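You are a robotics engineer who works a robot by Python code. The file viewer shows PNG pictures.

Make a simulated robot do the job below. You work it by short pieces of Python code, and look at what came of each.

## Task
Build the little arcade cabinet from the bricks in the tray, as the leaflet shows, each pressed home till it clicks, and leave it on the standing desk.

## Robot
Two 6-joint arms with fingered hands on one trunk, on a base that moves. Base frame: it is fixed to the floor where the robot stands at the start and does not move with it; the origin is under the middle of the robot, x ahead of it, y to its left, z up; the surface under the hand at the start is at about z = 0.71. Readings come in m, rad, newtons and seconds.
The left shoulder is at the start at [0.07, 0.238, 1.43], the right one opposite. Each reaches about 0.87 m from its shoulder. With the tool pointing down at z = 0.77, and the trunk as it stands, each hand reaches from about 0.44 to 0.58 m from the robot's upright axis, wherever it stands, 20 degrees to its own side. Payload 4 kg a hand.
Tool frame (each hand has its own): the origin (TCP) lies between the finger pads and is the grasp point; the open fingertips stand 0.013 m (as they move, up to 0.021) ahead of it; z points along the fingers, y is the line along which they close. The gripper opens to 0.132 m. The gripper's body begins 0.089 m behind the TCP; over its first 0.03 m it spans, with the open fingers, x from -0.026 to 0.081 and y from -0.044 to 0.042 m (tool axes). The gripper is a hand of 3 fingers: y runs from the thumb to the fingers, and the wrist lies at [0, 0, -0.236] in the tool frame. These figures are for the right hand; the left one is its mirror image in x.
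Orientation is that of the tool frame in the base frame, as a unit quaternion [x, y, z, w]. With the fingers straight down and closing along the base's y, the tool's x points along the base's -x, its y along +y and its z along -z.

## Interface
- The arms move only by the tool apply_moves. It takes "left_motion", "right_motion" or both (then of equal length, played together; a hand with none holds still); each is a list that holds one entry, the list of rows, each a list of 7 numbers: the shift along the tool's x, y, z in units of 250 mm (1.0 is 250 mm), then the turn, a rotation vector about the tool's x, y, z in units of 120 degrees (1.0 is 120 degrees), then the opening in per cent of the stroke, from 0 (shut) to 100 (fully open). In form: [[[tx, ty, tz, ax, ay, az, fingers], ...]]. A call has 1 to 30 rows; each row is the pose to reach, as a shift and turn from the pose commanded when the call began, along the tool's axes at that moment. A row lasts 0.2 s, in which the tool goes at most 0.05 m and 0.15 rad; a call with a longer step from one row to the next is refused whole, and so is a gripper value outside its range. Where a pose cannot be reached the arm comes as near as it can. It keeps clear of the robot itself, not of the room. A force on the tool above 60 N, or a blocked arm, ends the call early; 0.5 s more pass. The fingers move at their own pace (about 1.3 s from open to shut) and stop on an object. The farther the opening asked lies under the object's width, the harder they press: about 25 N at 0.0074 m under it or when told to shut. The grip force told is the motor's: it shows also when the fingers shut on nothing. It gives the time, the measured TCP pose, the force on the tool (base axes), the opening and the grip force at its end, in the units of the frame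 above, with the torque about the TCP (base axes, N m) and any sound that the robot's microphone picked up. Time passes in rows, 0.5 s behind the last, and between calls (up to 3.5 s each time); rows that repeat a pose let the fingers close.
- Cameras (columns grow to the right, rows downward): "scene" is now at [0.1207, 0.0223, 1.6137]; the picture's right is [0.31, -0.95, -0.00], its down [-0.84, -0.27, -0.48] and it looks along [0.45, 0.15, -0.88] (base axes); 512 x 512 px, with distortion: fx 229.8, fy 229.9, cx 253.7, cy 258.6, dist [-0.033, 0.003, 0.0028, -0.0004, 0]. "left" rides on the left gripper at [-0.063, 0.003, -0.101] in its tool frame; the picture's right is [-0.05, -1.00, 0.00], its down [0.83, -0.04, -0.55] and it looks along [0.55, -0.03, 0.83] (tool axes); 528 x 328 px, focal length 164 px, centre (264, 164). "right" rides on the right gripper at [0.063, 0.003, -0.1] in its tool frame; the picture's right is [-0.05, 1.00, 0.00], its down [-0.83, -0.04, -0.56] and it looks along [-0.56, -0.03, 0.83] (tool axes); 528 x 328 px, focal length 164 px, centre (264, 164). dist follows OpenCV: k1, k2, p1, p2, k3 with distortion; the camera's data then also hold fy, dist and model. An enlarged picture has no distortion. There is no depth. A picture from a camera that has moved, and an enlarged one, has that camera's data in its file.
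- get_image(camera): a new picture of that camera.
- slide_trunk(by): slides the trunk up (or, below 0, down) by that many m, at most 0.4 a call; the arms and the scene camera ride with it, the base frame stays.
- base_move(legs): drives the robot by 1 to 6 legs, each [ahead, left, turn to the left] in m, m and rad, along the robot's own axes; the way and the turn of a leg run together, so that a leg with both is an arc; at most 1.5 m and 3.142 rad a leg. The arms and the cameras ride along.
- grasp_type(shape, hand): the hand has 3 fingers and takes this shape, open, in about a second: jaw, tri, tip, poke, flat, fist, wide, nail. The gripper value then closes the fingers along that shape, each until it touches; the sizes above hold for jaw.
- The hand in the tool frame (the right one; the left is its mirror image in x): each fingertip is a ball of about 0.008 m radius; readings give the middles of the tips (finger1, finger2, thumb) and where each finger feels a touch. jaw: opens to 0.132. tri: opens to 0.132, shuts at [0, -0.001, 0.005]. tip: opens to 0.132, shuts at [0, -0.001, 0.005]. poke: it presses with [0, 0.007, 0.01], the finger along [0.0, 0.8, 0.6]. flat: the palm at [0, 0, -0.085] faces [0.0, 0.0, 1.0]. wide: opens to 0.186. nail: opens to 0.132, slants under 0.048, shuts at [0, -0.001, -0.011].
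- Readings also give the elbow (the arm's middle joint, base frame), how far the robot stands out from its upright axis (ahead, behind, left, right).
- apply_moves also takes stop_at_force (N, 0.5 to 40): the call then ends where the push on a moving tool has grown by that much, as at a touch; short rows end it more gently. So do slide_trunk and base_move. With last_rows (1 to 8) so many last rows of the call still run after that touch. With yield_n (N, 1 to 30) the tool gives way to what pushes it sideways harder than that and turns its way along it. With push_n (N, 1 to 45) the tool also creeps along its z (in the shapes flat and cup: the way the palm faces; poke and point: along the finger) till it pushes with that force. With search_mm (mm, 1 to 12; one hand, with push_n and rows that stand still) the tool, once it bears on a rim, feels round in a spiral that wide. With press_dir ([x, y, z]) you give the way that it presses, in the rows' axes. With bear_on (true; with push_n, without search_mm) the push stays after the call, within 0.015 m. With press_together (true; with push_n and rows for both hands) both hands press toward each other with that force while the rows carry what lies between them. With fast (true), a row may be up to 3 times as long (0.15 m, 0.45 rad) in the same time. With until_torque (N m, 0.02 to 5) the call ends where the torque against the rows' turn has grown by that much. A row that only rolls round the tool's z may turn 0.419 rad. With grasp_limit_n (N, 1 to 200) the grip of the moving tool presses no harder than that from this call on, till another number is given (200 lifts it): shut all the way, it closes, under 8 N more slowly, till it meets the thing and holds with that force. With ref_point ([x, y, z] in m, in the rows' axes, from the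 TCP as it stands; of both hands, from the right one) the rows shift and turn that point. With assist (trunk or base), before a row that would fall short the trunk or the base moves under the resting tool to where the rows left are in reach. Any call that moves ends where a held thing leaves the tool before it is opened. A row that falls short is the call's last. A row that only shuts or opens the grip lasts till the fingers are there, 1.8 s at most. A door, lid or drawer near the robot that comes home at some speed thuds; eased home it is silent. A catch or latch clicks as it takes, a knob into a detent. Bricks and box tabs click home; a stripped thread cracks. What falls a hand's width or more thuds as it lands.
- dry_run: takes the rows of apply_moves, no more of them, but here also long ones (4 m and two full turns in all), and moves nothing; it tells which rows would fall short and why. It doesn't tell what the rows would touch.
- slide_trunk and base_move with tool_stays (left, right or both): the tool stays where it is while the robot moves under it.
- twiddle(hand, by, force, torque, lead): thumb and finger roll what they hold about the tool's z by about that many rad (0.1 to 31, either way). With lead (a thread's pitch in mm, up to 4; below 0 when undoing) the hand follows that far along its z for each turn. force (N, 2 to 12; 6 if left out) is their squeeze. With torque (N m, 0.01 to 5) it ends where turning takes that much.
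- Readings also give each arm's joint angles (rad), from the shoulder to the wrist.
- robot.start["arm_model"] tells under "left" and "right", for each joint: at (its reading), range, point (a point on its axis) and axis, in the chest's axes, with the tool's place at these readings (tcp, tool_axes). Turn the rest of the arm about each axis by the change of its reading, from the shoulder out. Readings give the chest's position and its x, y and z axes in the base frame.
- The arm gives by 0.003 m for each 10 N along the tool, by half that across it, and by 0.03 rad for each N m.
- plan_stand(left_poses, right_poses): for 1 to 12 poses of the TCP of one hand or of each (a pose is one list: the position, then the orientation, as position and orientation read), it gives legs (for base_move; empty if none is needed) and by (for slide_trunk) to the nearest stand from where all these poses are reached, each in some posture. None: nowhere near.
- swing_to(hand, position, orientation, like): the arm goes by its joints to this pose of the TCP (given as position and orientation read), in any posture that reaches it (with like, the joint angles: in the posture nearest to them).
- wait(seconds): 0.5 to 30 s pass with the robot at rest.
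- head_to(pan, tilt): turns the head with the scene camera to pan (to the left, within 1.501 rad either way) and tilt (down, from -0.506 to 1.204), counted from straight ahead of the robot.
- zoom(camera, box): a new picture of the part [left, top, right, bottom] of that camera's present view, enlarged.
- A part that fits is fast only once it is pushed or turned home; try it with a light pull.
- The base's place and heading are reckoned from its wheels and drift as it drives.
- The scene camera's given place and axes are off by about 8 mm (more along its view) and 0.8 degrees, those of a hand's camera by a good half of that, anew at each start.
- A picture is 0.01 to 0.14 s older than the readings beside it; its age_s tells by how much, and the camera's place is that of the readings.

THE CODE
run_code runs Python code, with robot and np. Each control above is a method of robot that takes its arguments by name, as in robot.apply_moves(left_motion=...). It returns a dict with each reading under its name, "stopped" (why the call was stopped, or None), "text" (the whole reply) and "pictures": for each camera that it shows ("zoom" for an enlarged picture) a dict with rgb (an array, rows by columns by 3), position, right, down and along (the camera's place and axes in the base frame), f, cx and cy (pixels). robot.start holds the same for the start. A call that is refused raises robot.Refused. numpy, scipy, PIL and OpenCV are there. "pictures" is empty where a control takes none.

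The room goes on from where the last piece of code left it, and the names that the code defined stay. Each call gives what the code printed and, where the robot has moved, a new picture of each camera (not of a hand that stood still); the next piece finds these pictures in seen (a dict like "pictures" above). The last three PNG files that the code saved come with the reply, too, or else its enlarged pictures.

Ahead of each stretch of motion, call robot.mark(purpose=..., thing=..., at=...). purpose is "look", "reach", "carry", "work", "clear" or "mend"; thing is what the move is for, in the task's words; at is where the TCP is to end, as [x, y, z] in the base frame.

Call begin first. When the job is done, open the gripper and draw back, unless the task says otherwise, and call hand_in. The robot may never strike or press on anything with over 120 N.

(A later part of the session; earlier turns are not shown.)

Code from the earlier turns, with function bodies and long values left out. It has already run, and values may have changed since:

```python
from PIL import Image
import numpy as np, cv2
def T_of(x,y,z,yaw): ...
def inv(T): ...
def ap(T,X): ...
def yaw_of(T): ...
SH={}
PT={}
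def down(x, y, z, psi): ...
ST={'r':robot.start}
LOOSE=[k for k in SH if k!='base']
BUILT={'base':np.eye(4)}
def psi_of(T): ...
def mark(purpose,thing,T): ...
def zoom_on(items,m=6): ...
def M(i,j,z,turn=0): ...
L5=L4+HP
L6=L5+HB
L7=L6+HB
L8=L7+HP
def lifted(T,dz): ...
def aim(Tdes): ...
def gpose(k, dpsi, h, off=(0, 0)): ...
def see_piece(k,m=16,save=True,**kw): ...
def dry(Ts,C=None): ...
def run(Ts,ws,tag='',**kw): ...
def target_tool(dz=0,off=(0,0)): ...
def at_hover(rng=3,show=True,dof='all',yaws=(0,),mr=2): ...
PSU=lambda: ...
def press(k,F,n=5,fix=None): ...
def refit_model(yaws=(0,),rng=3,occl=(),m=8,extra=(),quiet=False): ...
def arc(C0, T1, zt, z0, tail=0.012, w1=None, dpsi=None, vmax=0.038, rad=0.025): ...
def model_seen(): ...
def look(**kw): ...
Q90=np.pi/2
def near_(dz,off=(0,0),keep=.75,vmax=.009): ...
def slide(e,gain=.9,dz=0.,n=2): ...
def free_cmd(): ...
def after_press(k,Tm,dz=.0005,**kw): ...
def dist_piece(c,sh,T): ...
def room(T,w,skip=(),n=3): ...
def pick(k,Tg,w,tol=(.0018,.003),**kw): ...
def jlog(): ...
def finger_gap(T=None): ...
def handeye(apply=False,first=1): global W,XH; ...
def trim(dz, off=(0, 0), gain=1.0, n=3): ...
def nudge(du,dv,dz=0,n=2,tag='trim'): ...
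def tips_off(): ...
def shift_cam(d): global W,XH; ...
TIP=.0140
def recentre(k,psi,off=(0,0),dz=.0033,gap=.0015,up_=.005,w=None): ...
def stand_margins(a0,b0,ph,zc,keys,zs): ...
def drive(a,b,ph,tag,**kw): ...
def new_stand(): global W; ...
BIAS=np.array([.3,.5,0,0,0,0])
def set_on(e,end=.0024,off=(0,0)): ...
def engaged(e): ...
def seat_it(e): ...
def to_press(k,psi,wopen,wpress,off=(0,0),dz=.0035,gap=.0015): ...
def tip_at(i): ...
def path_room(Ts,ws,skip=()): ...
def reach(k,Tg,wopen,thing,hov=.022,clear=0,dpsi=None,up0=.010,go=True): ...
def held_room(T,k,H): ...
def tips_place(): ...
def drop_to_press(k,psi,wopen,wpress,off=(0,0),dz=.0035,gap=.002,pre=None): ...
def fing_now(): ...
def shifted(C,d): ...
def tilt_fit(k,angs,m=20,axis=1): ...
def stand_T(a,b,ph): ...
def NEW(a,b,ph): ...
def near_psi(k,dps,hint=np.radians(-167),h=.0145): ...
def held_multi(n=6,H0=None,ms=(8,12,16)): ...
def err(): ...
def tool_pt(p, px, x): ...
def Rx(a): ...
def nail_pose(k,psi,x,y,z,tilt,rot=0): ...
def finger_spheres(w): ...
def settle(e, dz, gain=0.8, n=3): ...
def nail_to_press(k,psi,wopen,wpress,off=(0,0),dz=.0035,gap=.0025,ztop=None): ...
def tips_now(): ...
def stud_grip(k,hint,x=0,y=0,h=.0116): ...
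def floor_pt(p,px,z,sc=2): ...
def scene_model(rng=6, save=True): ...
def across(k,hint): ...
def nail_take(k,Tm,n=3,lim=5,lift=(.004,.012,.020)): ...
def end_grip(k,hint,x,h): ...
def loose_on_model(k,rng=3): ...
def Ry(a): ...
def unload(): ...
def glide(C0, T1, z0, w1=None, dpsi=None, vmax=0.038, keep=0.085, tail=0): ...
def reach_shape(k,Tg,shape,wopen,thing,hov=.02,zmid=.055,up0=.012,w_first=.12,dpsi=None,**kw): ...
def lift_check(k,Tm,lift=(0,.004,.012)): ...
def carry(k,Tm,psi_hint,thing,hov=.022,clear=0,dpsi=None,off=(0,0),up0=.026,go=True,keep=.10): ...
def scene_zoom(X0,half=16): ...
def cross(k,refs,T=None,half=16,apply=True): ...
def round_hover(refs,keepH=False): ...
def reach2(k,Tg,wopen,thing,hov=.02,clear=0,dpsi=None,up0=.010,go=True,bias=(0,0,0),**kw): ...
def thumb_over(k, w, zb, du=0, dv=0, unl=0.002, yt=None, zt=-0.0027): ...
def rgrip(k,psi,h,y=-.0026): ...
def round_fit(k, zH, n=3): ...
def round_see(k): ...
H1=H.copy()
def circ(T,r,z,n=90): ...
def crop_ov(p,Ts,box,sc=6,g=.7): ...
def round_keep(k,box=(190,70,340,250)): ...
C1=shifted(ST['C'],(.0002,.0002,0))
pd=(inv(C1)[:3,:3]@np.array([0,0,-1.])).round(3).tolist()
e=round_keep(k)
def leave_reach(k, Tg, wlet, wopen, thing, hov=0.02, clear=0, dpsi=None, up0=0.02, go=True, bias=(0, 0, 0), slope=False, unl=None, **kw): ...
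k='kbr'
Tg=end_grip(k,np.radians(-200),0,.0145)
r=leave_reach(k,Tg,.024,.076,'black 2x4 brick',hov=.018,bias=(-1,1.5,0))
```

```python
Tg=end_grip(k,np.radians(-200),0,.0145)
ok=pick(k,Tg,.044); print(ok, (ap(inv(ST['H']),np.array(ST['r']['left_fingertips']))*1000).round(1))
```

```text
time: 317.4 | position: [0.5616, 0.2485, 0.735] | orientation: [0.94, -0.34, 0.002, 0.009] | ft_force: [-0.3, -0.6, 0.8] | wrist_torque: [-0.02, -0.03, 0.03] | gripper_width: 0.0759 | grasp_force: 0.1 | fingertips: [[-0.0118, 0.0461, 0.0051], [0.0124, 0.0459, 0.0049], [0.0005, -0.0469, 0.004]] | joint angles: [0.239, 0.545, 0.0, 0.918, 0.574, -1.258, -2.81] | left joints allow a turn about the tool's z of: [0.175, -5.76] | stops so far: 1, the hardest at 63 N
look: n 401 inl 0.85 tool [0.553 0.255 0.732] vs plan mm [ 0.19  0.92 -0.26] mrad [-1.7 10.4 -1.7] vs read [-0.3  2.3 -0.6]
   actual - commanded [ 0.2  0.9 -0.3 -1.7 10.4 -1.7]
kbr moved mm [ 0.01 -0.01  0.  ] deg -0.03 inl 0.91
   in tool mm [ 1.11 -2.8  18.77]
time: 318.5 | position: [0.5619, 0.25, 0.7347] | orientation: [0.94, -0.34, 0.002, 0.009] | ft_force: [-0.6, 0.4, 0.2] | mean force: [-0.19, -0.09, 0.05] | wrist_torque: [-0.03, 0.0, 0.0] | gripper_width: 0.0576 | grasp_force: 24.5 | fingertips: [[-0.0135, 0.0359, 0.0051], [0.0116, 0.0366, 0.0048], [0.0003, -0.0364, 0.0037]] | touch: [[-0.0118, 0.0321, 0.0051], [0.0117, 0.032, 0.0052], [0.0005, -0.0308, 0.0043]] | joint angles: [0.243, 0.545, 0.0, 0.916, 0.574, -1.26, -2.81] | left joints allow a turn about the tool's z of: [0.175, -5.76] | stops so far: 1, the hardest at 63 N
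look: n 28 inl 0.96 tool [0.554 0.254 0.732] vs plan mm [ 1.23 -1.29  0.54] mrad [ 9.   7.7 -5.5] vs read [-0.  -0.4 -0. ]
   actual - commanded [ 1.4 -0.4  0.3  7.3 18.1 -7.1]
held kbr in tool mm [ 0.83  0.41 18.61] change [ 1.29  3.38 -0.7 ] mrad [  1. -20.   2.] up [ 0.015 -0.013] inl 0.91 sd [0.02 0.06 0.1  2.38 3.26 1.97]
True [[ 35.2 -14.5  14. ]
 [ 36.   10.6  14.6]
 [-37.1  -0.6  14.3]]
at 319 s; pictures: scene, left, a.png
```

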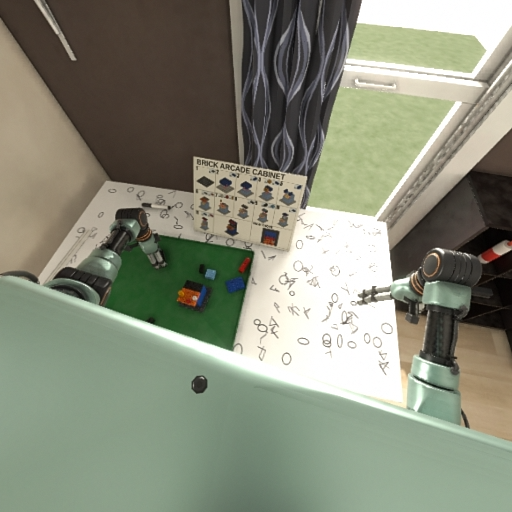

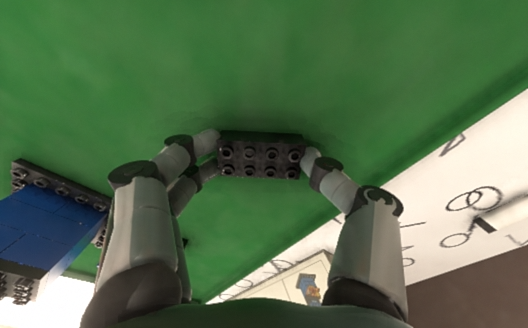

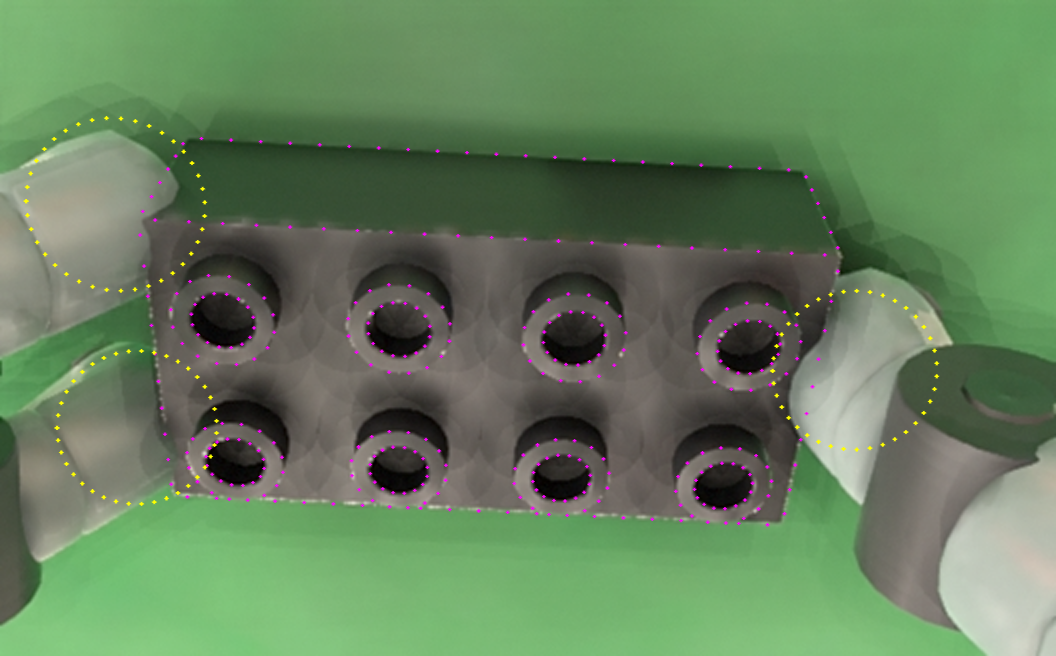

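```python
Tm=M(2.5,3.5,L5)
r=carry(k,Tm,PSU()-np.pi,'black 2x4 brick',hov=.012,up0=.026)
if r is not None: e=at_hover()
```

```text
rows 11 least room: fingers ('kpl', 14.6) piece ('kpl', 7.7) psi -167
time: 321.1 | position: [0.5113, 0.0388, 0.817] | orientation: [0.994, 0.108, 0.005, 0.008] | ft_force: [0.3, 0.6, -0.6] | wrist_torque: [0.0, 0.01, 0.0] | gripper_width: 0.0574 | grasp_force: 25.5 | fingertips: [[-0.0135, 0.0359, 0.0051], [0.0116, 0.0366, 0.0048], [0.0003, -0.0364, 0.0037]] | touch: [[-0.0114, 0.032, 0.006], [0.0111, 0.0325, 0.0047], [-0.0002, -0.0312, 0.0037]] | joint angles: [-0.255, 0.346, 0.0, 1.93, 0.349, -1.642, -1.436] | left joints allow a turn about the tool's z of: [1.571, -4.363] | stops so far: 1, the hardest at 63 N
look: n 910 inl 0.74 tool [0.502 0.044 0.814] vs plan mm [-3.67  1.67  0.55] mrad [ 1.4 -5.5  3. ] vs read [-2.9  0.3 -0.4]
   actual - commanded [-3.7  1.7  0.5  1.4 -5.5  3. ]
held kbr in tool mm [ 0.77  0.4  18.76] change [-0.07 -0.    0.15] mrad [-2. -6.  1.] up [-0.     0.002] inl 0.88 sd [0.02 0.07 0.1  2.6  3.09 1.93]
model moved mm [ 0.05 -0.03  0.  ] deg -0.04 inl 0.78
piece vs target (u,v,z): mm [-0.62 -2.61 12.1 ] mrad [-0. -2.  3.]
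at 321 s; pictures: scene, left, a.png
```

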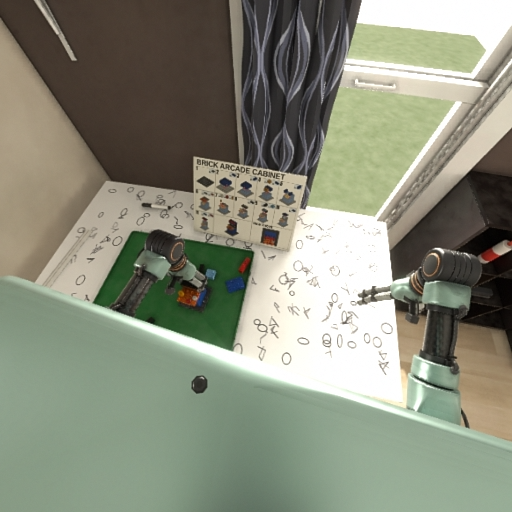

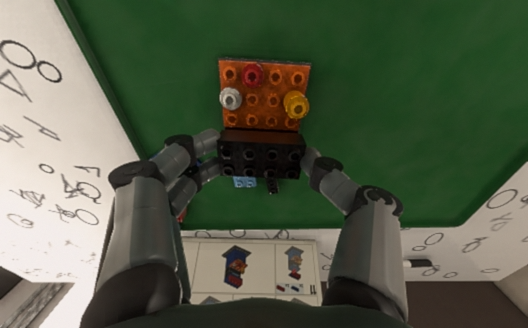

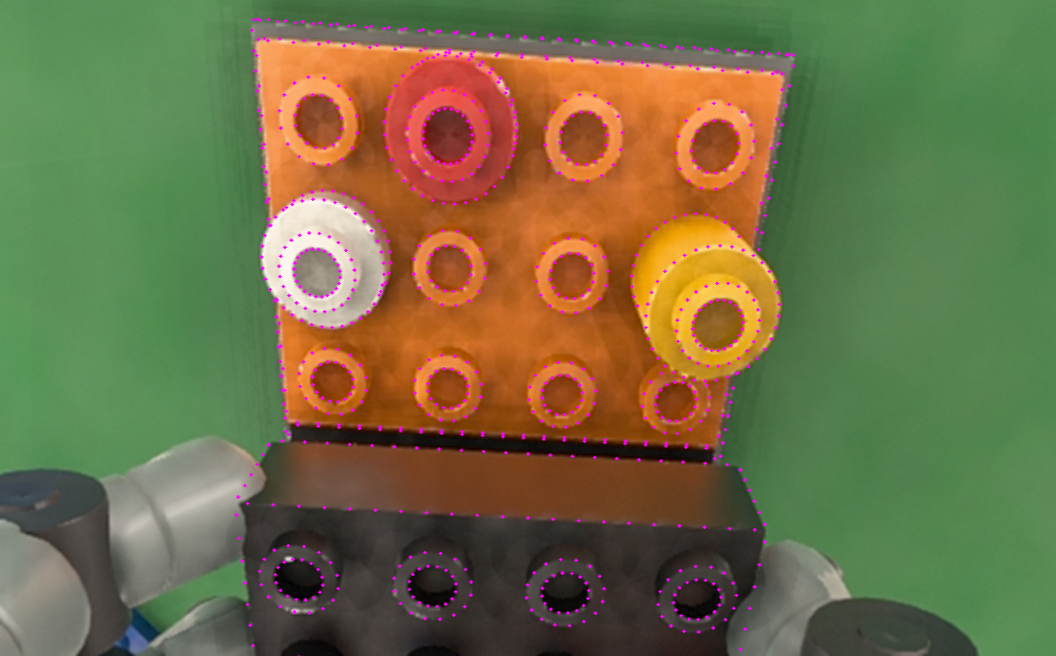

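```python
r=settle(e,.0056,.7,n=3); e=at_hover()
```

```text
time: 322.1 | position: [0.5143, 0.0398, 0.8104] | orientation: [0.994, 0.107, 0.007, 0.008] | ft_force: [-0.7, -0.2, -1.4] | wrist_torque: [0.01, 0.01, 0.0] | gripper_width: 0.0574 | grasp_force: 24.6 | fingertips: [[-0.0135, 0.0359, 0.0051], [0.0116, 0.0366, 0.0048], [0.0003, -0.0364, 0.0037]] | touch: [[-0.0116, 0.0319, 0.0045], [0.0112, 0.0323, 0.0052], [0.0001, -0.031, 0.004]] | joint angles: [-0.244, 0.335, 0.0, 1.901, 0.342, -1.625, -1.45] | left joints allow a turn about the tool's z of: [1.571, -4.363] | stops so far: 1, the hardest at 63 N
look: n 914 inl 0.74 tool [0.505 0.044 0.808] vs plan mm [-2.29  2.62  0.8 ] mrad [ 2.4 -7.2 -0.4] vs read [-2.6  0.4 -0.4]
   actual - commanded [-2.3  2.6  0.8  2.4 -7.2 -0.4]
held kbr in tool mm [ 0.75  0.42 18.73] change [-0.02  0.01 -0.03] mrad [-2. -0.  0.] up [-0.002  0.003] inl 0.90 sd [0.02 0.07 0.1  2.59 3.26 2.02]
model moved mm [ 0.02 -0.05  0.  ] deg -0.07 inl 0.81
piece vs target (u,v,z): mm [-0.88  0.78  5.88] mrad [ 1. -3.  0.]
at 322 s; pictures: scene, left, a.png
```

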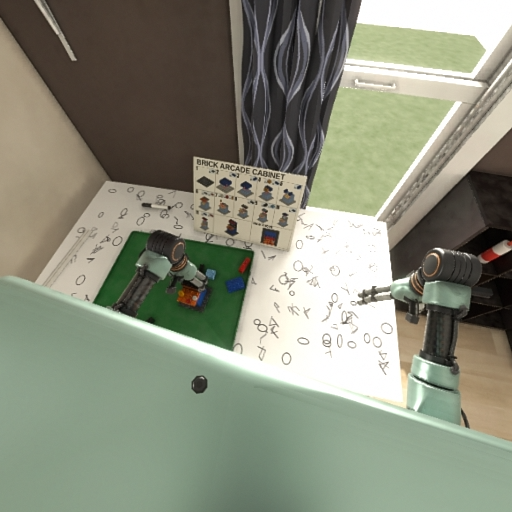

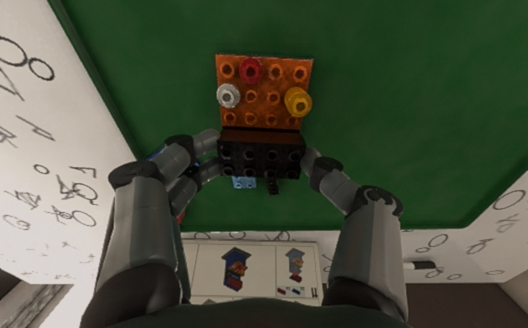

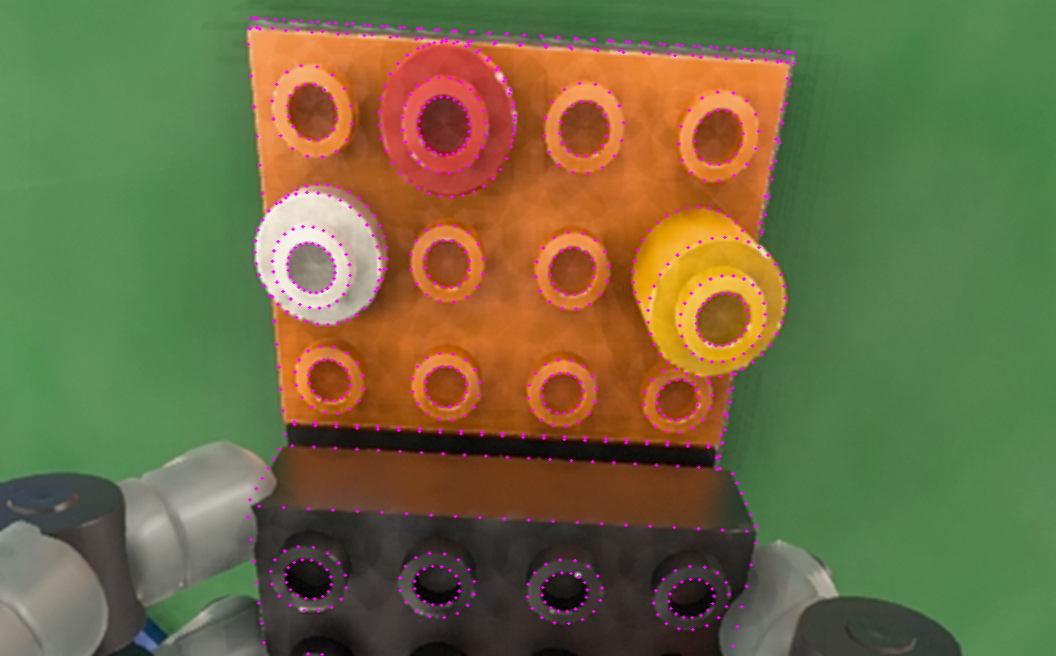

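```python
e2=e.copy(); e2[:2]*=.7
e=seat_it(e2)
```

```text
time: 322.9 | position: [0.514, 0.0389, 0.8059] | orientation: [0.994, 0.107, 0.007, 0.007] | ft_force: [-1.2, 0.3, 2.5] | wrist_torque: [0.0, 0.0, -0.01] | gripper_width: 0.0574 | grasp_force: 24.9 | fingertips: [[-0.0135, 0.0359, 0.0051], [0.0116, 0.0366, 0.0048], [0.0003, -0.0364, 0.0037]] | touch: [[-0.0123, 0.032, 0.005], [0.011, 0.0317, 0.0056], [-0.0002, -0.0314, 0.0038]] | joint angles: [-0.243, 0.326, 0.0, 1.894, 0.332, -1.621, -1.456] | left joints allow a turn about the tool's z of: [1.396, -4.363] | stops so far: 1, the hardest at 63 N
look: n 939 inl 0.71 tool [0.505 0.043 0.805] vs plan mm [-2.14  2.27  1.75] mrad [ 1.6 -8.5 -2.6] vs read [-2.5  1.3  1. ]
   actual - commanded [-2.1  2.3  1.7  1.6 -8.5 -2.6]
held kbr in tool mm [ 0.72  0.38 18.57] change [-0.03 -0.04 -0.16] mrad [ 1. -1. -0.] up [-0.002  0.003] inl 0.89 sd [0.02 0.06 0.09 2.52 3.22 1.99]
model moved mm [ 0.01 -0.01  0.  ] deg -0.01 inl 0.78
piece vs target (u,v,z): mm [0.07 0.28 3.51] mrad [ 1. -3. -1.]
engaged True
at 323 s; pictures: scene, a.png
```

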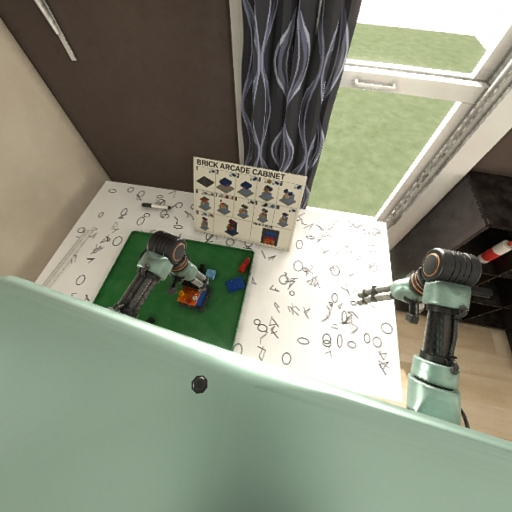

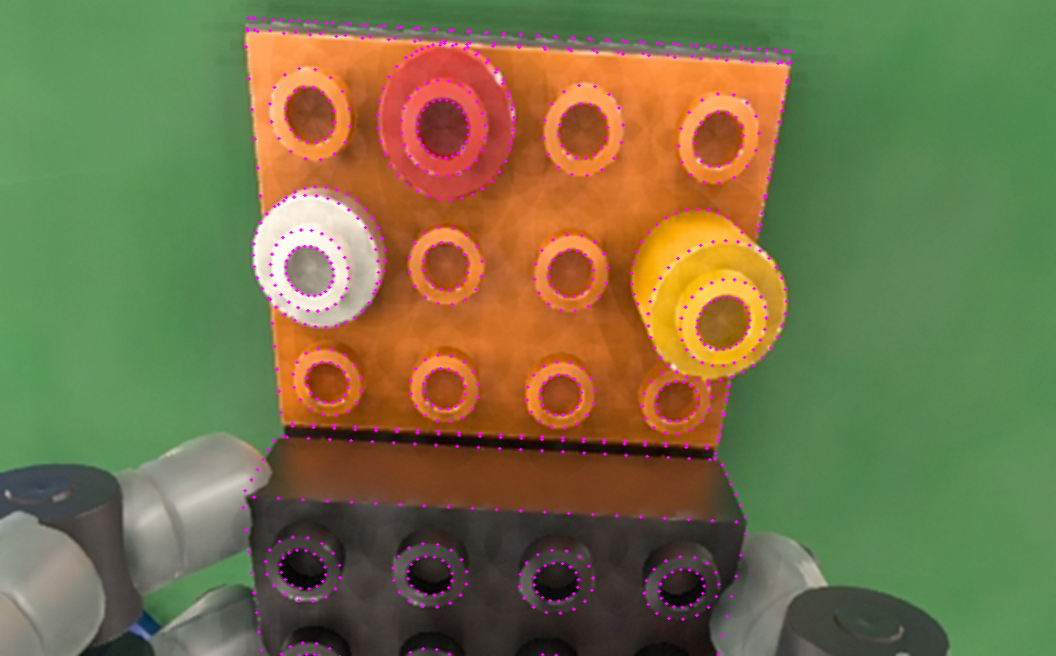

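```python
LEAN=-.025
def press_pose(k,Tm,psi,off,dz=.003,gap=.002):
    Tt=PT['base']@Tm; return down(*Tt[:2,3],Tt[2,3]+dz+SH[k][2]+.004+TIP+gap,psi)@T_of(off[0],off[1],0,0)@T_of(0,0,.012,0)@Rx(LEAN)@T_of(0,0,-.012,0)
T,e=to_press(k,PSU()-np.pi,.076,.016,gap=.002)
```

```text
time: 327.0 | position: [0.5151, 0.038, 0.8286] | orientation: [0.994, 0.107, -0.001, 0.01] | ft_force: [-0.5, 0.2, 0.3] | wrist_torque: [-0.02, 0.01, 0.01] | gripper_width: 0.0155 | grasp_force: 0.0 | fingertips: [[-0.0123, 0.0158, 0.0048], [0.0123, 0.0162, 0.0046], [-0.0006, -0.0173, 0.003]] | joint angles: [-0.23, 0.353, 0.0, 1.946, 0.367, -1.693, -1.428] | left joints allow a turn about the tool's z of: [1.571, -4.363] | stops so far: 1, the hardest at 63 N
look: n 848 inl 0.68 tool [0.506 0.043 0.826] vs plan mm [-2.19  2.18  0.33] mrad [  6.5 -11.9  -2.5] vs read [-2.7  1.4  0.2]
model moved mm [ 0.03 -0.01  0.  ] deg -0.02 inl 0.76
look: n 849 inl 0.69 tool [0.506 0.043 0.826] vs plan mm [ 0.03 -0.01 -0.01] mrad [ 0.1  0.2 -0.1] vs read [-2.7  1.4  0.2]
   actual - commanded [ -2.2   2.2   0.3   6.5 -11.7  -2.5]
model moved mm [0.01 0.01 0.  ] deg 0.01 inl 0.75
kbr seat: mm [0.15 0.42 3.03] mrad [ 4. -8. -3.] inl 0.89 sd [0.03 0.09 0.18 3.61 5.35 2.39]
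tips in model frame, from the place: [[15.7, -12.4, 38.4], [16.1, 12.2, 38.9], [-17.5, -0.6, 39.6]]
at 327 s; pictures: scene, left, a.png
```

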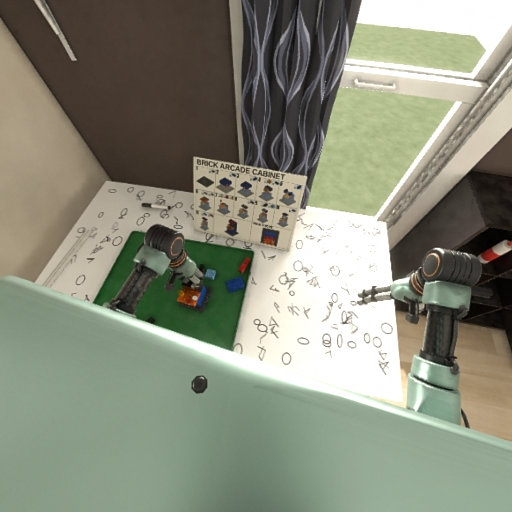

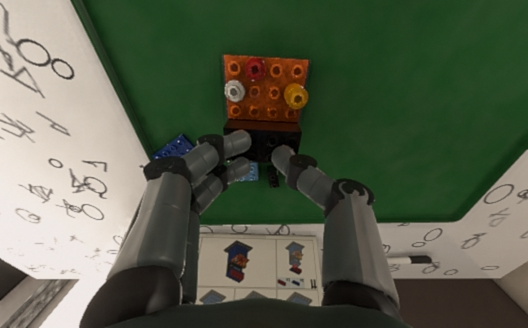

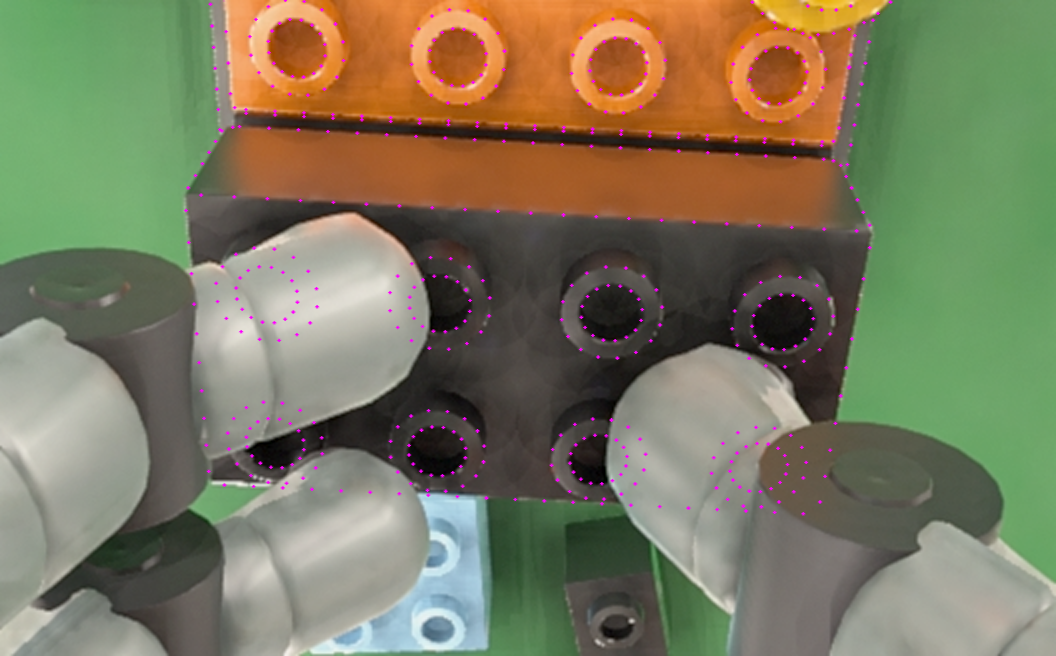

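```python
r=press(k,32,n=6); T,e=after_press(k,ST['Tm'],dz=.0005)
```

```text
time: 328.7 | position: [0.5158, 0.0382, 0.8183] | orientation: [0.994, 0.106, 0.002, 0.007] | ft_force: [-4.0, 2.2, 27.9] | mean force: [-2.27, 1.04, 18.84] | wrist_torque: [0.03, 0.12, 0.05] | gripper_width: 0.0162 | grasp_force: 0.0 | fingertips: [[-0.012, 0.0145, 0.0039], [0.0117, 0.0147, 0.0036], [0.0005, -0.0155, 0.0026]] | touch: [[-0.0101, 0.017, 0.0099], [0.0088, 0.017, 0.0098], [-0.0032, -0.0183, 0.0131]] | joint angles: [-0.225, 0.332, 0.0, 1.909, 0.34, -1.662, -1.45] | left joints allow a turn about the tool's z of: [1.396, -4.363] | heard: click | stops so far: 1, the hardest at 63 N
look: n 838 inl 0.70 tool [0.507 0.042 0.816] vs plan mm [-2.24  0.16  0.71] mrad [  3.4 -11.   -1.6] vs read [-2.2  1.1  0.1]
model moved mm [0.03 0.01 0.  ] deg 0.04 inl 0.76
look: n 840 inl 0.70 tool [0.507 0.042 0.816] vs plan mm [ 0.03  0.02 -0.01] mrad [-0.2  0.   0.3] vs read [-2.1  1.2  0.1]
   actual - commanded [ -0.7   1.2  13.5  14.  -15.2  -8.7]
model moved mm [0.02 0.03 0.  ] deg 0.03 inl 0.76
kbr seat: mm [ 0.06  0.74 -0.5 ] mrad [17. -4. -3.] inl 0.88 sd [0.03 0.07 0.13 4.39 3.74 2.04]
tips in model frame, from the place: [[15.2, -11.6, 29.4], [15.6, 12.1, 30.0], [-14.7, 1.1, 30.5]]
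at 329 s; pictures: scene, left, a.png
```

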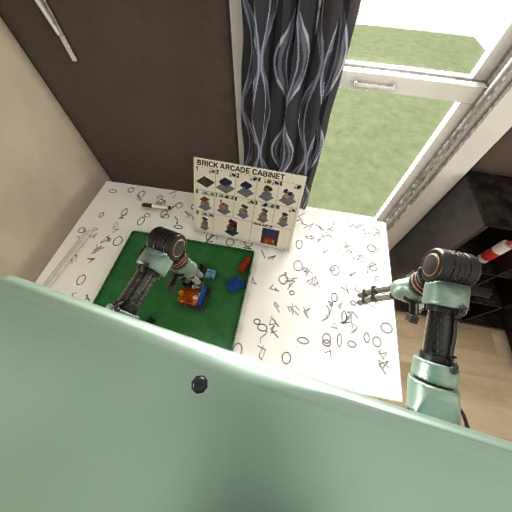

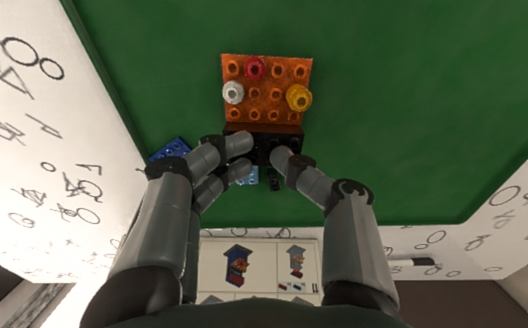

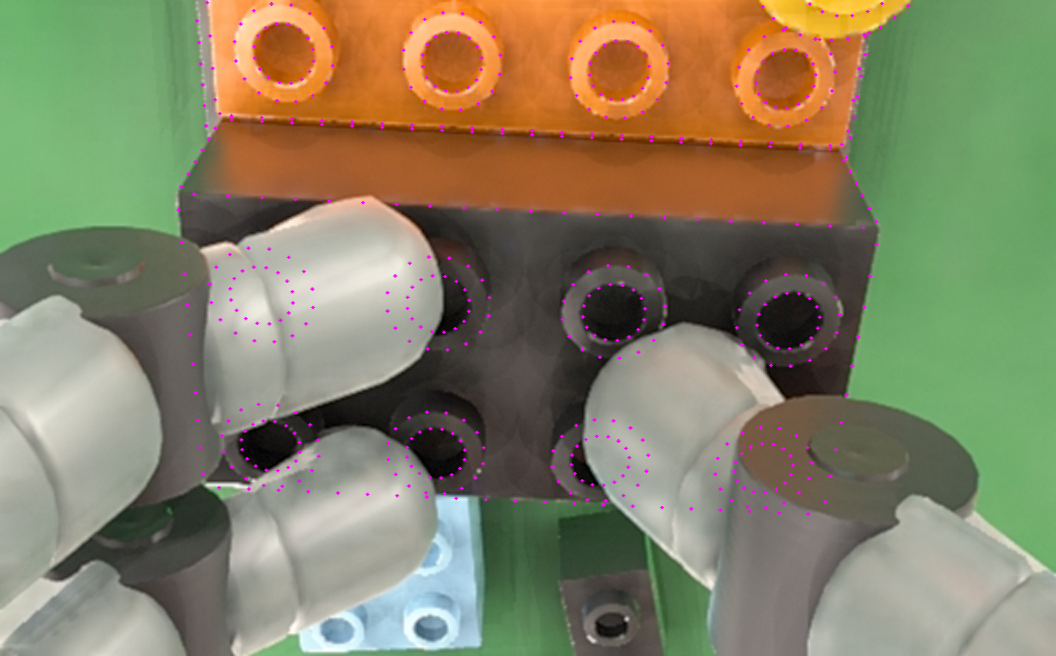

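```python
BUILT['kbr']=ST['Tm'].copy()
def body_pts(w):
    out=[]
    for x in np.linspace(-.081,.026,9):
        for y in np.linspace(-.044,.042,7):
            if x<-.035 and abs(y)>.03: continue
            out.append(((x,y,-.089),.0)); 
            if x in (-.081,.026) or abs(y)>.04: out.append(((x,y,-.115),.0))
    s=finger_spheres(w); f1=max(s,key=lambda a:a[0][1]+a[1])[0][1]; t1=min(s,key=lambda a:a[0][1]-a[1])[0][1]
    for t in (.33,.66,1):
        for x in (-.012,.012): out.append(((x,f1+(.031-f1)*t,-.036-.05*t),.012))
        out.append(((0,t1+(-.032-t1)*t,-.036-.05*t),.013))
    return out
def room2(T,w,extra={},n=2):
    res={}; B=dict(BUILT); B.update(extra)
    for c,rad in body_pts(w):
        X=ap(T,np.array(c))
        if np.linalg.norm(PT['base'][:2,3]-X[:2])>.13: continue
        for q,Tq in B.items(): res[q]=min(res.get(q,9),dist_piece(X,SH[q],PT['base']@Tq)-rad)
    return [(q,round(float(v)*1000,1)) for q,v in sorted(res.items(),key=lambda kv:kv[1])[:n]]
TM=dict(k2=M(4,3.5,L6,Q90),k1=M(1,3.5,L6,Q90),lbl=M(2.5,3.5,L6),bpl=M(2.5,3,L7),slp=M(2.5,3.5,L8),r14=M(2.5,2,L8))
for q in LOOSE: Tl=inv(PT['base'])@PT[q]; print(q,(Tl[:2,3]*1000).round(0),'yaw in model %.0f'%np.degrees(yaw_of(Tl)),SH[q])
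def fr(x): return [(a,float(b)) for a,b in x]
for dp in (0,np.pi):
  for w in (.02,.024):
    for off in (-.002,0,.002):
        T=gpose('k2',dp,.015,(0,off)); print('k2 psi %.0f'%np.degrees(psi_of(T)),w,off,fr(room(T,w,skip=('k2',),n=2)),room2(T,w))
for dp in (0,Q90,np.pi,-Q90):
    T=gpose('lbl',dp,.0175); print('lbl psi %.0f'%np.degrees(psi_of(T)),fr(room(T,.042,skip=('lbl','k2'),n=2)),room2(T,.042,{q:TM[q] for q in ('k1','k2')}))
for dp in (0,np.pi):
    T=gpose('k1',dp,.015); print('k1 psi %.0f'%np.degrees(psi_of(T)),fr(room(T,.028,skip=('k1',),n=2)),room2(T,.028,{q:TM[q] for q in ('k2',)}))
```

```text
k1 [-115. -131.] yaw in model -114 (2, 1, 0.0192, 'box')
k2 [-20. 111.] yaw in model -77 (2, 1, 0.0192, 'box')
lbl [21. 99.] yaw in model 5 (2, 2, 0.0192, 'box')
bpl [125.  88.] yaw in model 36 (4, 3, 0.0064, 'box')
slp [-269. -149.] yaw in model -6 (4, 2, 0.0192, 'slope')
r14 [135. 172.] yaw in model 77 (4, 1, 0.0192, 'box')
k2 psi -154 0.02 -0.002 [('lbl', -4.4), ('b2', 63.1)] [('kbr', 15.3), ('kpl', 34.4)]
k2 psi -154 0.02 0 [('lbl', -5.0), ('b2', 63.6)] [('kbr', 15.2), ('kpl', 34.3)]
k2 psi -154 0.02 0.002 [('lbl', -5.8), ('b2', 64.0)] [('kbr', 15.1), ('kpl', 34.3)]
k2 psi -154 0.024 -0.002 [('lbl', -5.0), ('b2', 63.6)] [('kbr', 15.3), ('kpl', 34.4)]
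k2 psi -154 0.024 0 [('lbl', -5.8), ('b2', 64.0)] [('kbr', 15.2), ('kpl', 34.3)]
k2 psi -154 0.024 0.002 [('lbl', -7.8), ('b2', 64.5)] [('kbr', 15.1), ('kpl', 34.3)]
k2 psi 26 0.02 -0.002 [('lbl', -4.7), ('b5', 51.8)] [('kbr', 50.5), ('kpl', 50.7)]
k2 psi 26 0.02 0 [('lbl', -3.4), ('b5', 52.0)] [('kbr', 50.6), ('kpl', 50.8)]
k2 psi 26 0.02 0.002 [('lbl', -1.8), ('b3', 52.3)] [('kbr', 50.8), ('kpl', 51.0)]
k2 psi 26 0.024 -0.002 [('lbl', -5.4), ('b5', 52.0)] [('kbr', 50.6), ('kpl', 50.7)]
k2 psi 26 0.024 0 [('lbl', -4.7), ('b5', 52.2)] [('kbr', 50.7), ('kpl', 50.9)]
k2 psi 26 0.024 0.002 [('lbl', -3.4), ('b3', 52.4)] [('kbr', 50.8), ('kpl', 51.1)]
lbl psi -72 [('b5', 13.6), ('base', 14.2)] [('kbr', 15.6), ('kpl', 15.9)]
lbl psi 18 [('bpl', 28.3), ('base', 29.3)] [('k1', 37.0), ('kbr', 39.0)]
lbl psi 108 [('b5', 9.2), ('kpl', 10.1)] [('kbr', 13.0), ('kpl', 13.4)]
lbl psi -162 [('bpl', 26.8), ('base', 39.9)] [('k2', 2.4), ('k1', 14.6)]
k1 psi 169 [('rim', 14.6)] []
k1 psi -11 [('rim', 23.3)] [('org', 49.9), ('yrd', 51.1)]
at 329 s; pictures: none, as the robot has not moved
```

```python
def reach2(k,Tg,wopen,thing,hov=.02,clear=0,dpsi=None,up0=.010,go=True,bias=(0,0,0),slope=False,keep=.085,**kw):
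    D0=ST['D'].copy(); U=unload(); C0=U[-1] if U else ST['C']; z0=max(ST['T'][2,3]+up0,C0[2,3]+.002); ST['D']=BIAS+np.r_[bias,0,0,0]; Th=aim(lifted(Tg,hov)); D1=ST['D']; ST['D']=D0
    Ts,ws=glide(C0,Th,z0,w1=wopen,dpsi=dpsi,tail=.015,keep=keep) if slope else arc(C0,Th,max(clear,z0+.010),z0,w1=wopen,dpsi=dpsi)
    far=[(T,w) for T,w in zip(Ts,ws) if np.linalg.norm((T-C0)[:2,3])>.004]; pr=path_room(*zip(*far)); m=min(pr,key=lambda a:a[1]); m2=min([(room2(T,w,n=1) or [('-',99)])[0] for T,w in far],key=lambda a:a[1])
    dr=dry((U+Ts)[-30:]); print('rows',len(U),len(Ts),'least room on the way',m,'body',m2,dr[:200])
    if not go or m[1]<3 or m2[1]<6 or not dr.startswith('every'): print('NOT MOVED',pr); return None
    ST['Tg']=Tg.copy(); ST['thing']=thing; mark('reach',thing,Tg); Ts=U+Ts; ws=[ST['w']]*len(U)+ws
    if len(Ts)>30: run(Ts[:len(U)],ws[:len(U)],'ease',quiet=True); Ts,ws=Ts[len(U):],ws[len(U):]
    r=run(Ts,ws,'reach '+k,**kw); ST['D']=D1; return r
k='k1'; Tg=near_psi(k,(0,np.pi),np.radians(-190),h=.015)
r=reach2(k,Tg,.028,'black 1x2 brick',hov=.018,slope=True,keep=.10,bias=(-1,1.5,0))
if r is not None: see_piece(k,m=16); print('want',((inv(lifted(Tg,.018))@PT[k])[:3,3]*1000).round(2), ST['D'])
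```

```text
rows 5 9 least room on the way ('k1', 10.6) body ('yrd', 70.4) every row is in reach
time: 331.9 | position: [0.3466, 0.1186, 0.7548] | orientation: [0.995, -0.102, 0.002, 0.001] | ft_force: [-0.4, 0.1, -0.3] | wrist_torque: [0.01, -0.02, 0.01] | gripper_width: 0.0268 | grasp_force: 0.0 | fingertips: [[-0.012, 0.0217, 0.0058], [0.0116, 0.0218, 0.0059], [0.0001, -0.0224, 0.004]] | joint angles: [-0.757, 0.819, 0.0, 1.862, 0.67, -1.025, -1.728] | left joints allow a turn about the tool's z of: [1.222, -4.712] | stops so far: 1, the hardest at 63 N
look: n 301 inl 0.79 tool [0.339 0.123 0.753] vs plan mm [1.36 1.91 2.55] mrad [-5.7  4.6  1.8] vs read [-0.6  1.7  0.2]
   actual - commanded [ 1.4  1.9  2.6 -5.7  4.6  1.8]
k1 moved mm [0.03 0.01 0.  ] deg -0.19 inl 0.83
   in tool mm [-1.88  0.03 40.26]
want [ 0.02 -0.02 37.7 ] [ 1.362  1.912  2.555 -5.674  4.63   1.797]
at 332 s; pictures: scene, left, a.png
```

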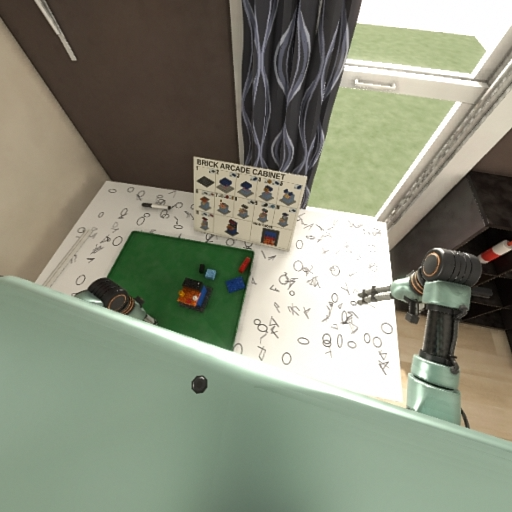

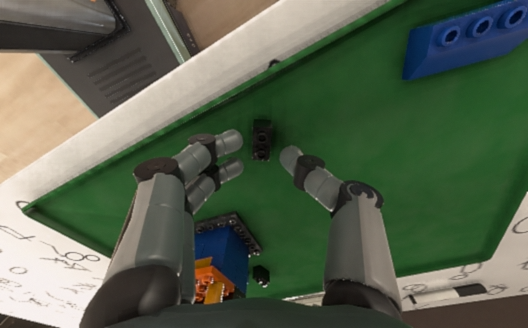

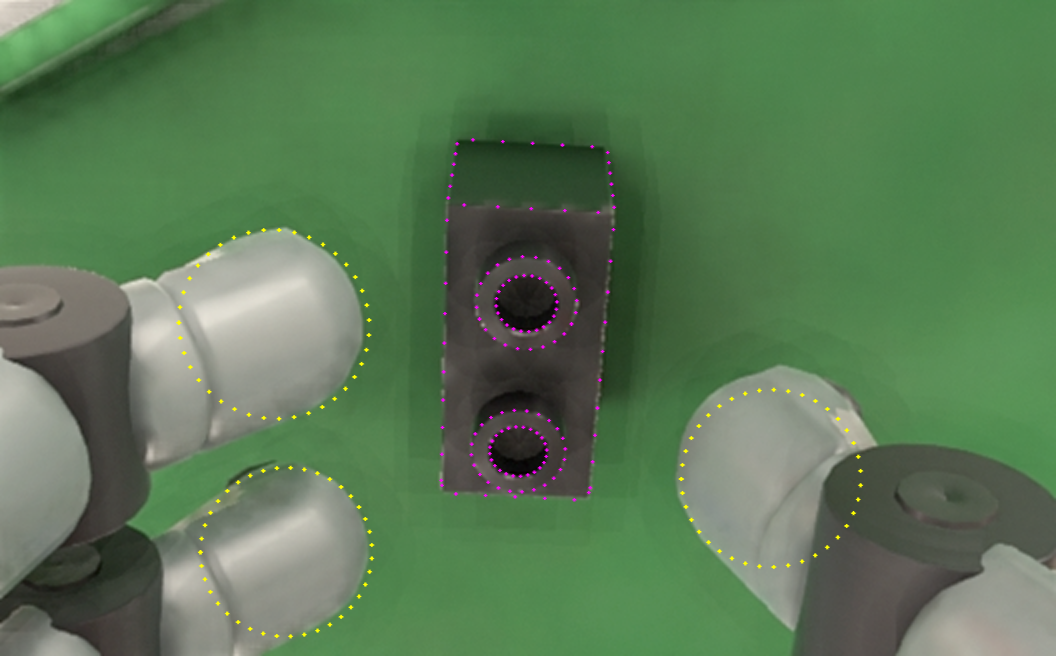

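```python
def lean(T,a,z=.0045): return T@T_of(0,0,z,0)@Rx(a)@T_of(0,0,-z,0)
Tg=lean(near_psi(k,(0,np.pi),np.radians(-190),h=.015),-.04); ST['D'][:3]=BIAS[:3]+(ST['D'][:3]-BIAS[:3])*np.array([.8,.8,.5])
ok=pick(k,Tg,0.,tol=(.0018,.002),n=2); print(ok, (ap(inv(ST['H']),np.array(ST['r']['left_fingertips']))*1000).round(1))
```

```text
time: 332.7 | position: [0.3421, 0.1196, 0.7347] | orientation: [0.994, -0.107, -0.001, 0.018] | ft_force: [-0.8, -0.8, -0.3] | wrist_torque: [-0.01, -0.03, 0.02] | gripper_width: 0.0268 | grasp_force: 0.1 | fingertips: [[-0.012, 0.0217, 0.0058], [0.0116, 0.0218, 0.0059], [0.0001, -0.0224, 0.004]] | joint angles: [-0.709, 0.759, 0.0, 1.773, 0.702, -1.021, -1.843] | left joints allow a turn about the tool's z of: [1.047, -4.712] | stops so far: 1, the hardest at 63 N
look: n 215 inl 0.80 tool [0.336 0.124 0.733] vs plan mm [-0.23  2.23  1.84] mrad [-2.7  4.  -2.4] vs read [0.  1.5 0.5]
   actual - commanded [-0.2  2.2  1.8 -2.7  4.  -2.4]
k1 moved mm [0.02 0.02 0.  ] deg 0.04 inl 0.84
   in tool mm [ 1.49 -0.29 20.26]
time: 334.1 | position: [0.3418, 0.1195, 0.7349] | orientation: [0.994, -0.107, -0.001, 0.018] | ft_force: [-0.7, -1.4, 0.4] | mean force: [-0.36, 0.05, 0.15] | wrist_torque: [0.0, 0.0, -0.02] | gripper_width: 0.0119 | grasp_force: 24.8 | fingertips: [[-0.012, 0.0121, 0.0046], [0.0108, 0.0129, 0.0045], [0.0001, -0.0139, 0.0038]] | touch: [[-0.0111, 0.0071, 0.0055], [0.013, 0.0067, 0.0047], [-0.0006, -0.008, 0.0036]] | joint angles: [-0.709, 0.759, 0.0, 1.773, 0.7, -1.021, -1.841] | left joints allow a turn about the tool's z of: [1.047, -4.712] | stops so far: 1, the hardest at 63 N
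look: n 82 inl 0.99 tool [0.335 0.124 0.733] vs plan mm [-0.31  0.19  0.3 ] mrad [-2.4  0.6 -1. ] vs read [0.  1.8 0.5]
   actual - commanded [-0.5  2.4  2.1 -5.1  4.6 -3.4]
held k1 in tool mm [ 1.7  -0.91 18.99] change [-0.13 -0.69 -1.58] mrad [14.  6. 15.] up [-0.01  -0.012] inl 0.90 sd [0.23 0.03 0.34 6.91 5.38 3.62]
True [[ 13.5  12.4  15.2]
 [ -9.3  12.9  15.1]
 [  1.6 -13.8  14.5]]
at 334 s; pictures: scene, left, a.png
```

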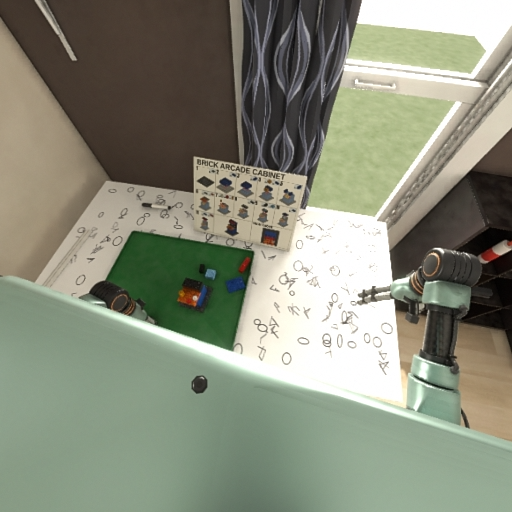

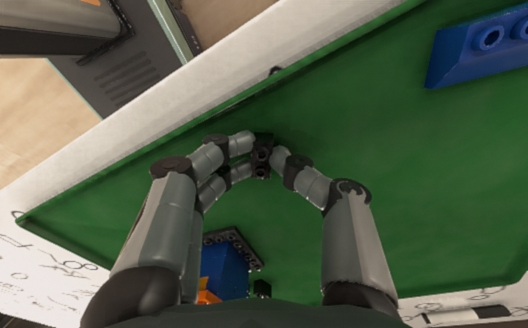

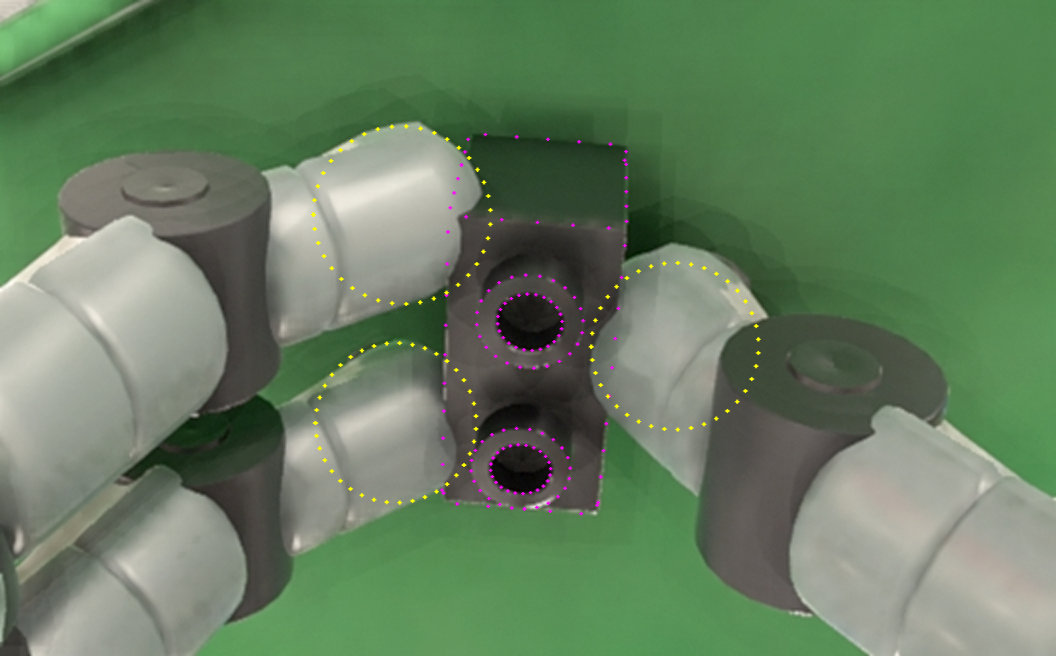

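```python
Tm=TM['k1']
r=carry(k,Tm,PSU()-np.pi,'black 1x2 brick',hov=.011,up0=.026)
if r is not None: e=at_hover()
```

```text
rows 10 least room: fingers ('kbr', 13.1) piece ('kbr', 6.7) psi -167
time: 336.9 | position: [0.5082, 0.0619, 0.8355] | orientation: [0.993, 0.113, -0.001, 0.028] | ft_force: [-0.2, 0.8, -0.3] | wrist_torque: [-0.03, 0.02, -0.01] | gripper_width: 0.0118 | grasp_force: 24.6 | fingertips: [[-0.012, 0.0121, 0.0046], [0.0116, 0.0118, 0.0047], [0.0001, -0.0139, 0.0038]] | touch: [[-0.0119, 0.0074, 0.0062], [0.0102, 0.0067, 0.0051], [-0.0003, -0.008, 0.0037]] | joint angles: [-0.248, 0.506, 0.0, 1.939, 0.546, -1.642, -1.368] | left joints allow a turn about the tool's z of: [1.571, -4.363] | stops so far: 1, the hardest at 63 N
look: n 1008 inl 0.64 tool [0.499 0.068 0.833] vs plan mm [-1.09  3.81  1.36] mrad [-3.4 -7.  -0. ] vs read [-2.3  2.3 -0.1]
model moved mm [-0.02  0.05  0.  ] deg 0.13 inl 0.70
look: n 1010 inl 0.65 tool [0.499 0.068 0.833] vs plan mm [-0.    0.07  0.02] mrad [-0.6  1.   1. ] vs read [-2.3  2.4 -0.1]
   actual - commanded [-1.1  3.9  1.4 -4.  -6.   1. ]
held k1 in tool mm [ 1.65 -1.27 19.1 ] change [-0.05 -0.36  0.11] mrad [13. -5. -8.] up [ 0.002 -0.007] inl 0.92 sd [0.22 0.04 0.33 9.17 5.52 3.64]
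model moved mm [0.01 0.01 0.  ] deg 0.07 inl 0.74
piece vs target (u,v,z): mm [-2.28  0.52 11.96] mrad [-0.  8.  5.]
at 337 s; pictures: scene, left, a.png
```

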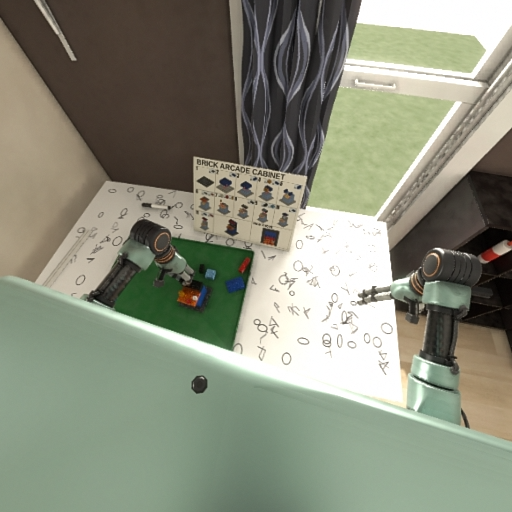

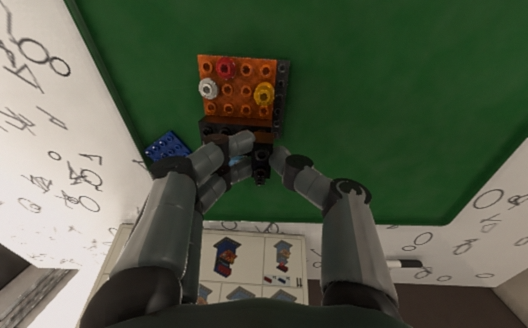

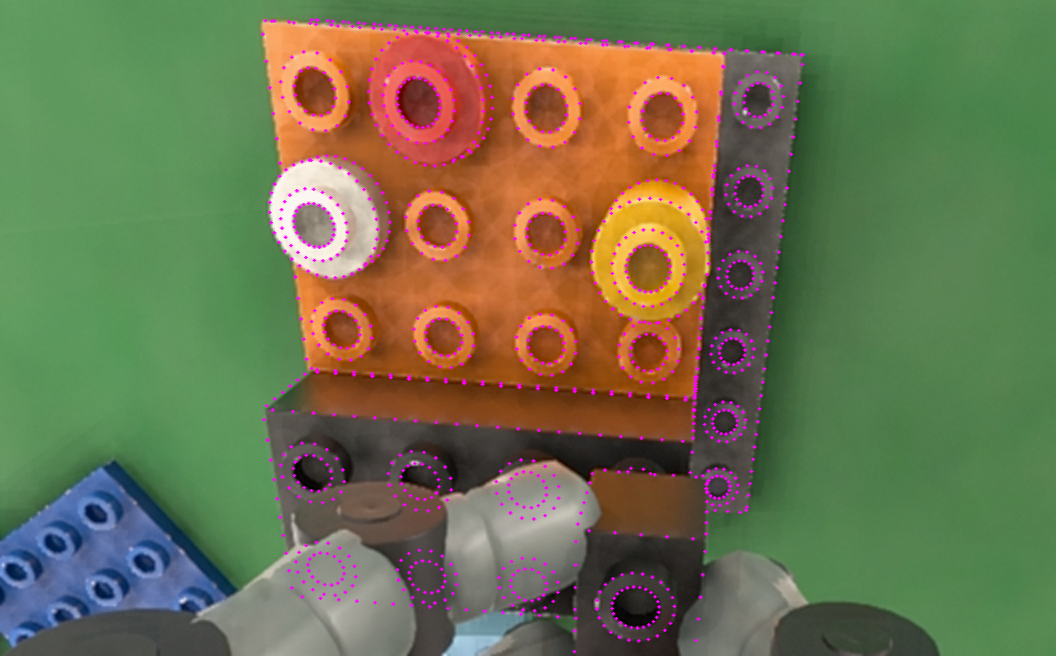

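```python
r=settle(e,.0056,.7,n=3); e=at_hover()
```

```text
time: 337.9 | position: [0.5065, 0.0593, 0.8284] | orientation: [0.993, 0.112, -0.001, 0.028] | ft_force: [0.4, -0.1, 0.6] | wrist_torque: [0.0, 0.05, -0.01] | gripper_width: 0.0118 | grasp_force: 24.8 | fingertips: [[-0.012, 0.0121, 0.0046], [0.0116, 0.0118, 0.0047], [0.0001, -0.0139, 0.0038]] | touch: [[-0.0113, 0.0071, 0.0047], [0.0123, 0.0072, 0.0046], [0.0001, -0.0078, 0.0036]] | joint angles: [-0.251, 0.482, 0.0, 1.922, 0.524, -1.63, -1.384] | left joints allow a turn about the tool's z of: [1.571, -4.363] | stops so far: 1, the hardest at 63 N
look: n 1024 inl 0.70 tool [0.498 0.065 0.826] vs plan mm [-2.07  2.51  0.04] mrad [-4.3 -5.4  0.8] vs read [-2.1  1.6 -0.1]
model moved mm [0.02 0.01 0.  ] deg 0.04 inl 0.78
look: n 1020 inl 0.71 tool [0.498 0.065 0.826] vs plan mm [0.01 0.01 0.01] mrad [-0.   0.   0.5] vs read [-2.1  1.7 -0.1]
   actual - commanded [-2.1  2.5  0.  -4.3 -5.4  1.3]
held k1 in tool mm [ 1.64 -0.99 19.06] change [-0.    0.28 -0.04] mrad [-13.   1.   3.] up [-0.001  0.005] inl 0.89 sd [0.21 0.03 0.31 7.14 5.48 3.44]
model moved mm [-0.    0.02  0.  ] deg 0.02 inl 0.81
piece vs target (u,v,z): mm [ 0.75 -1.1   4.32] mrad [ 0. -5.  1.]
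at 338 s; pictures: scene, left, a.png
```

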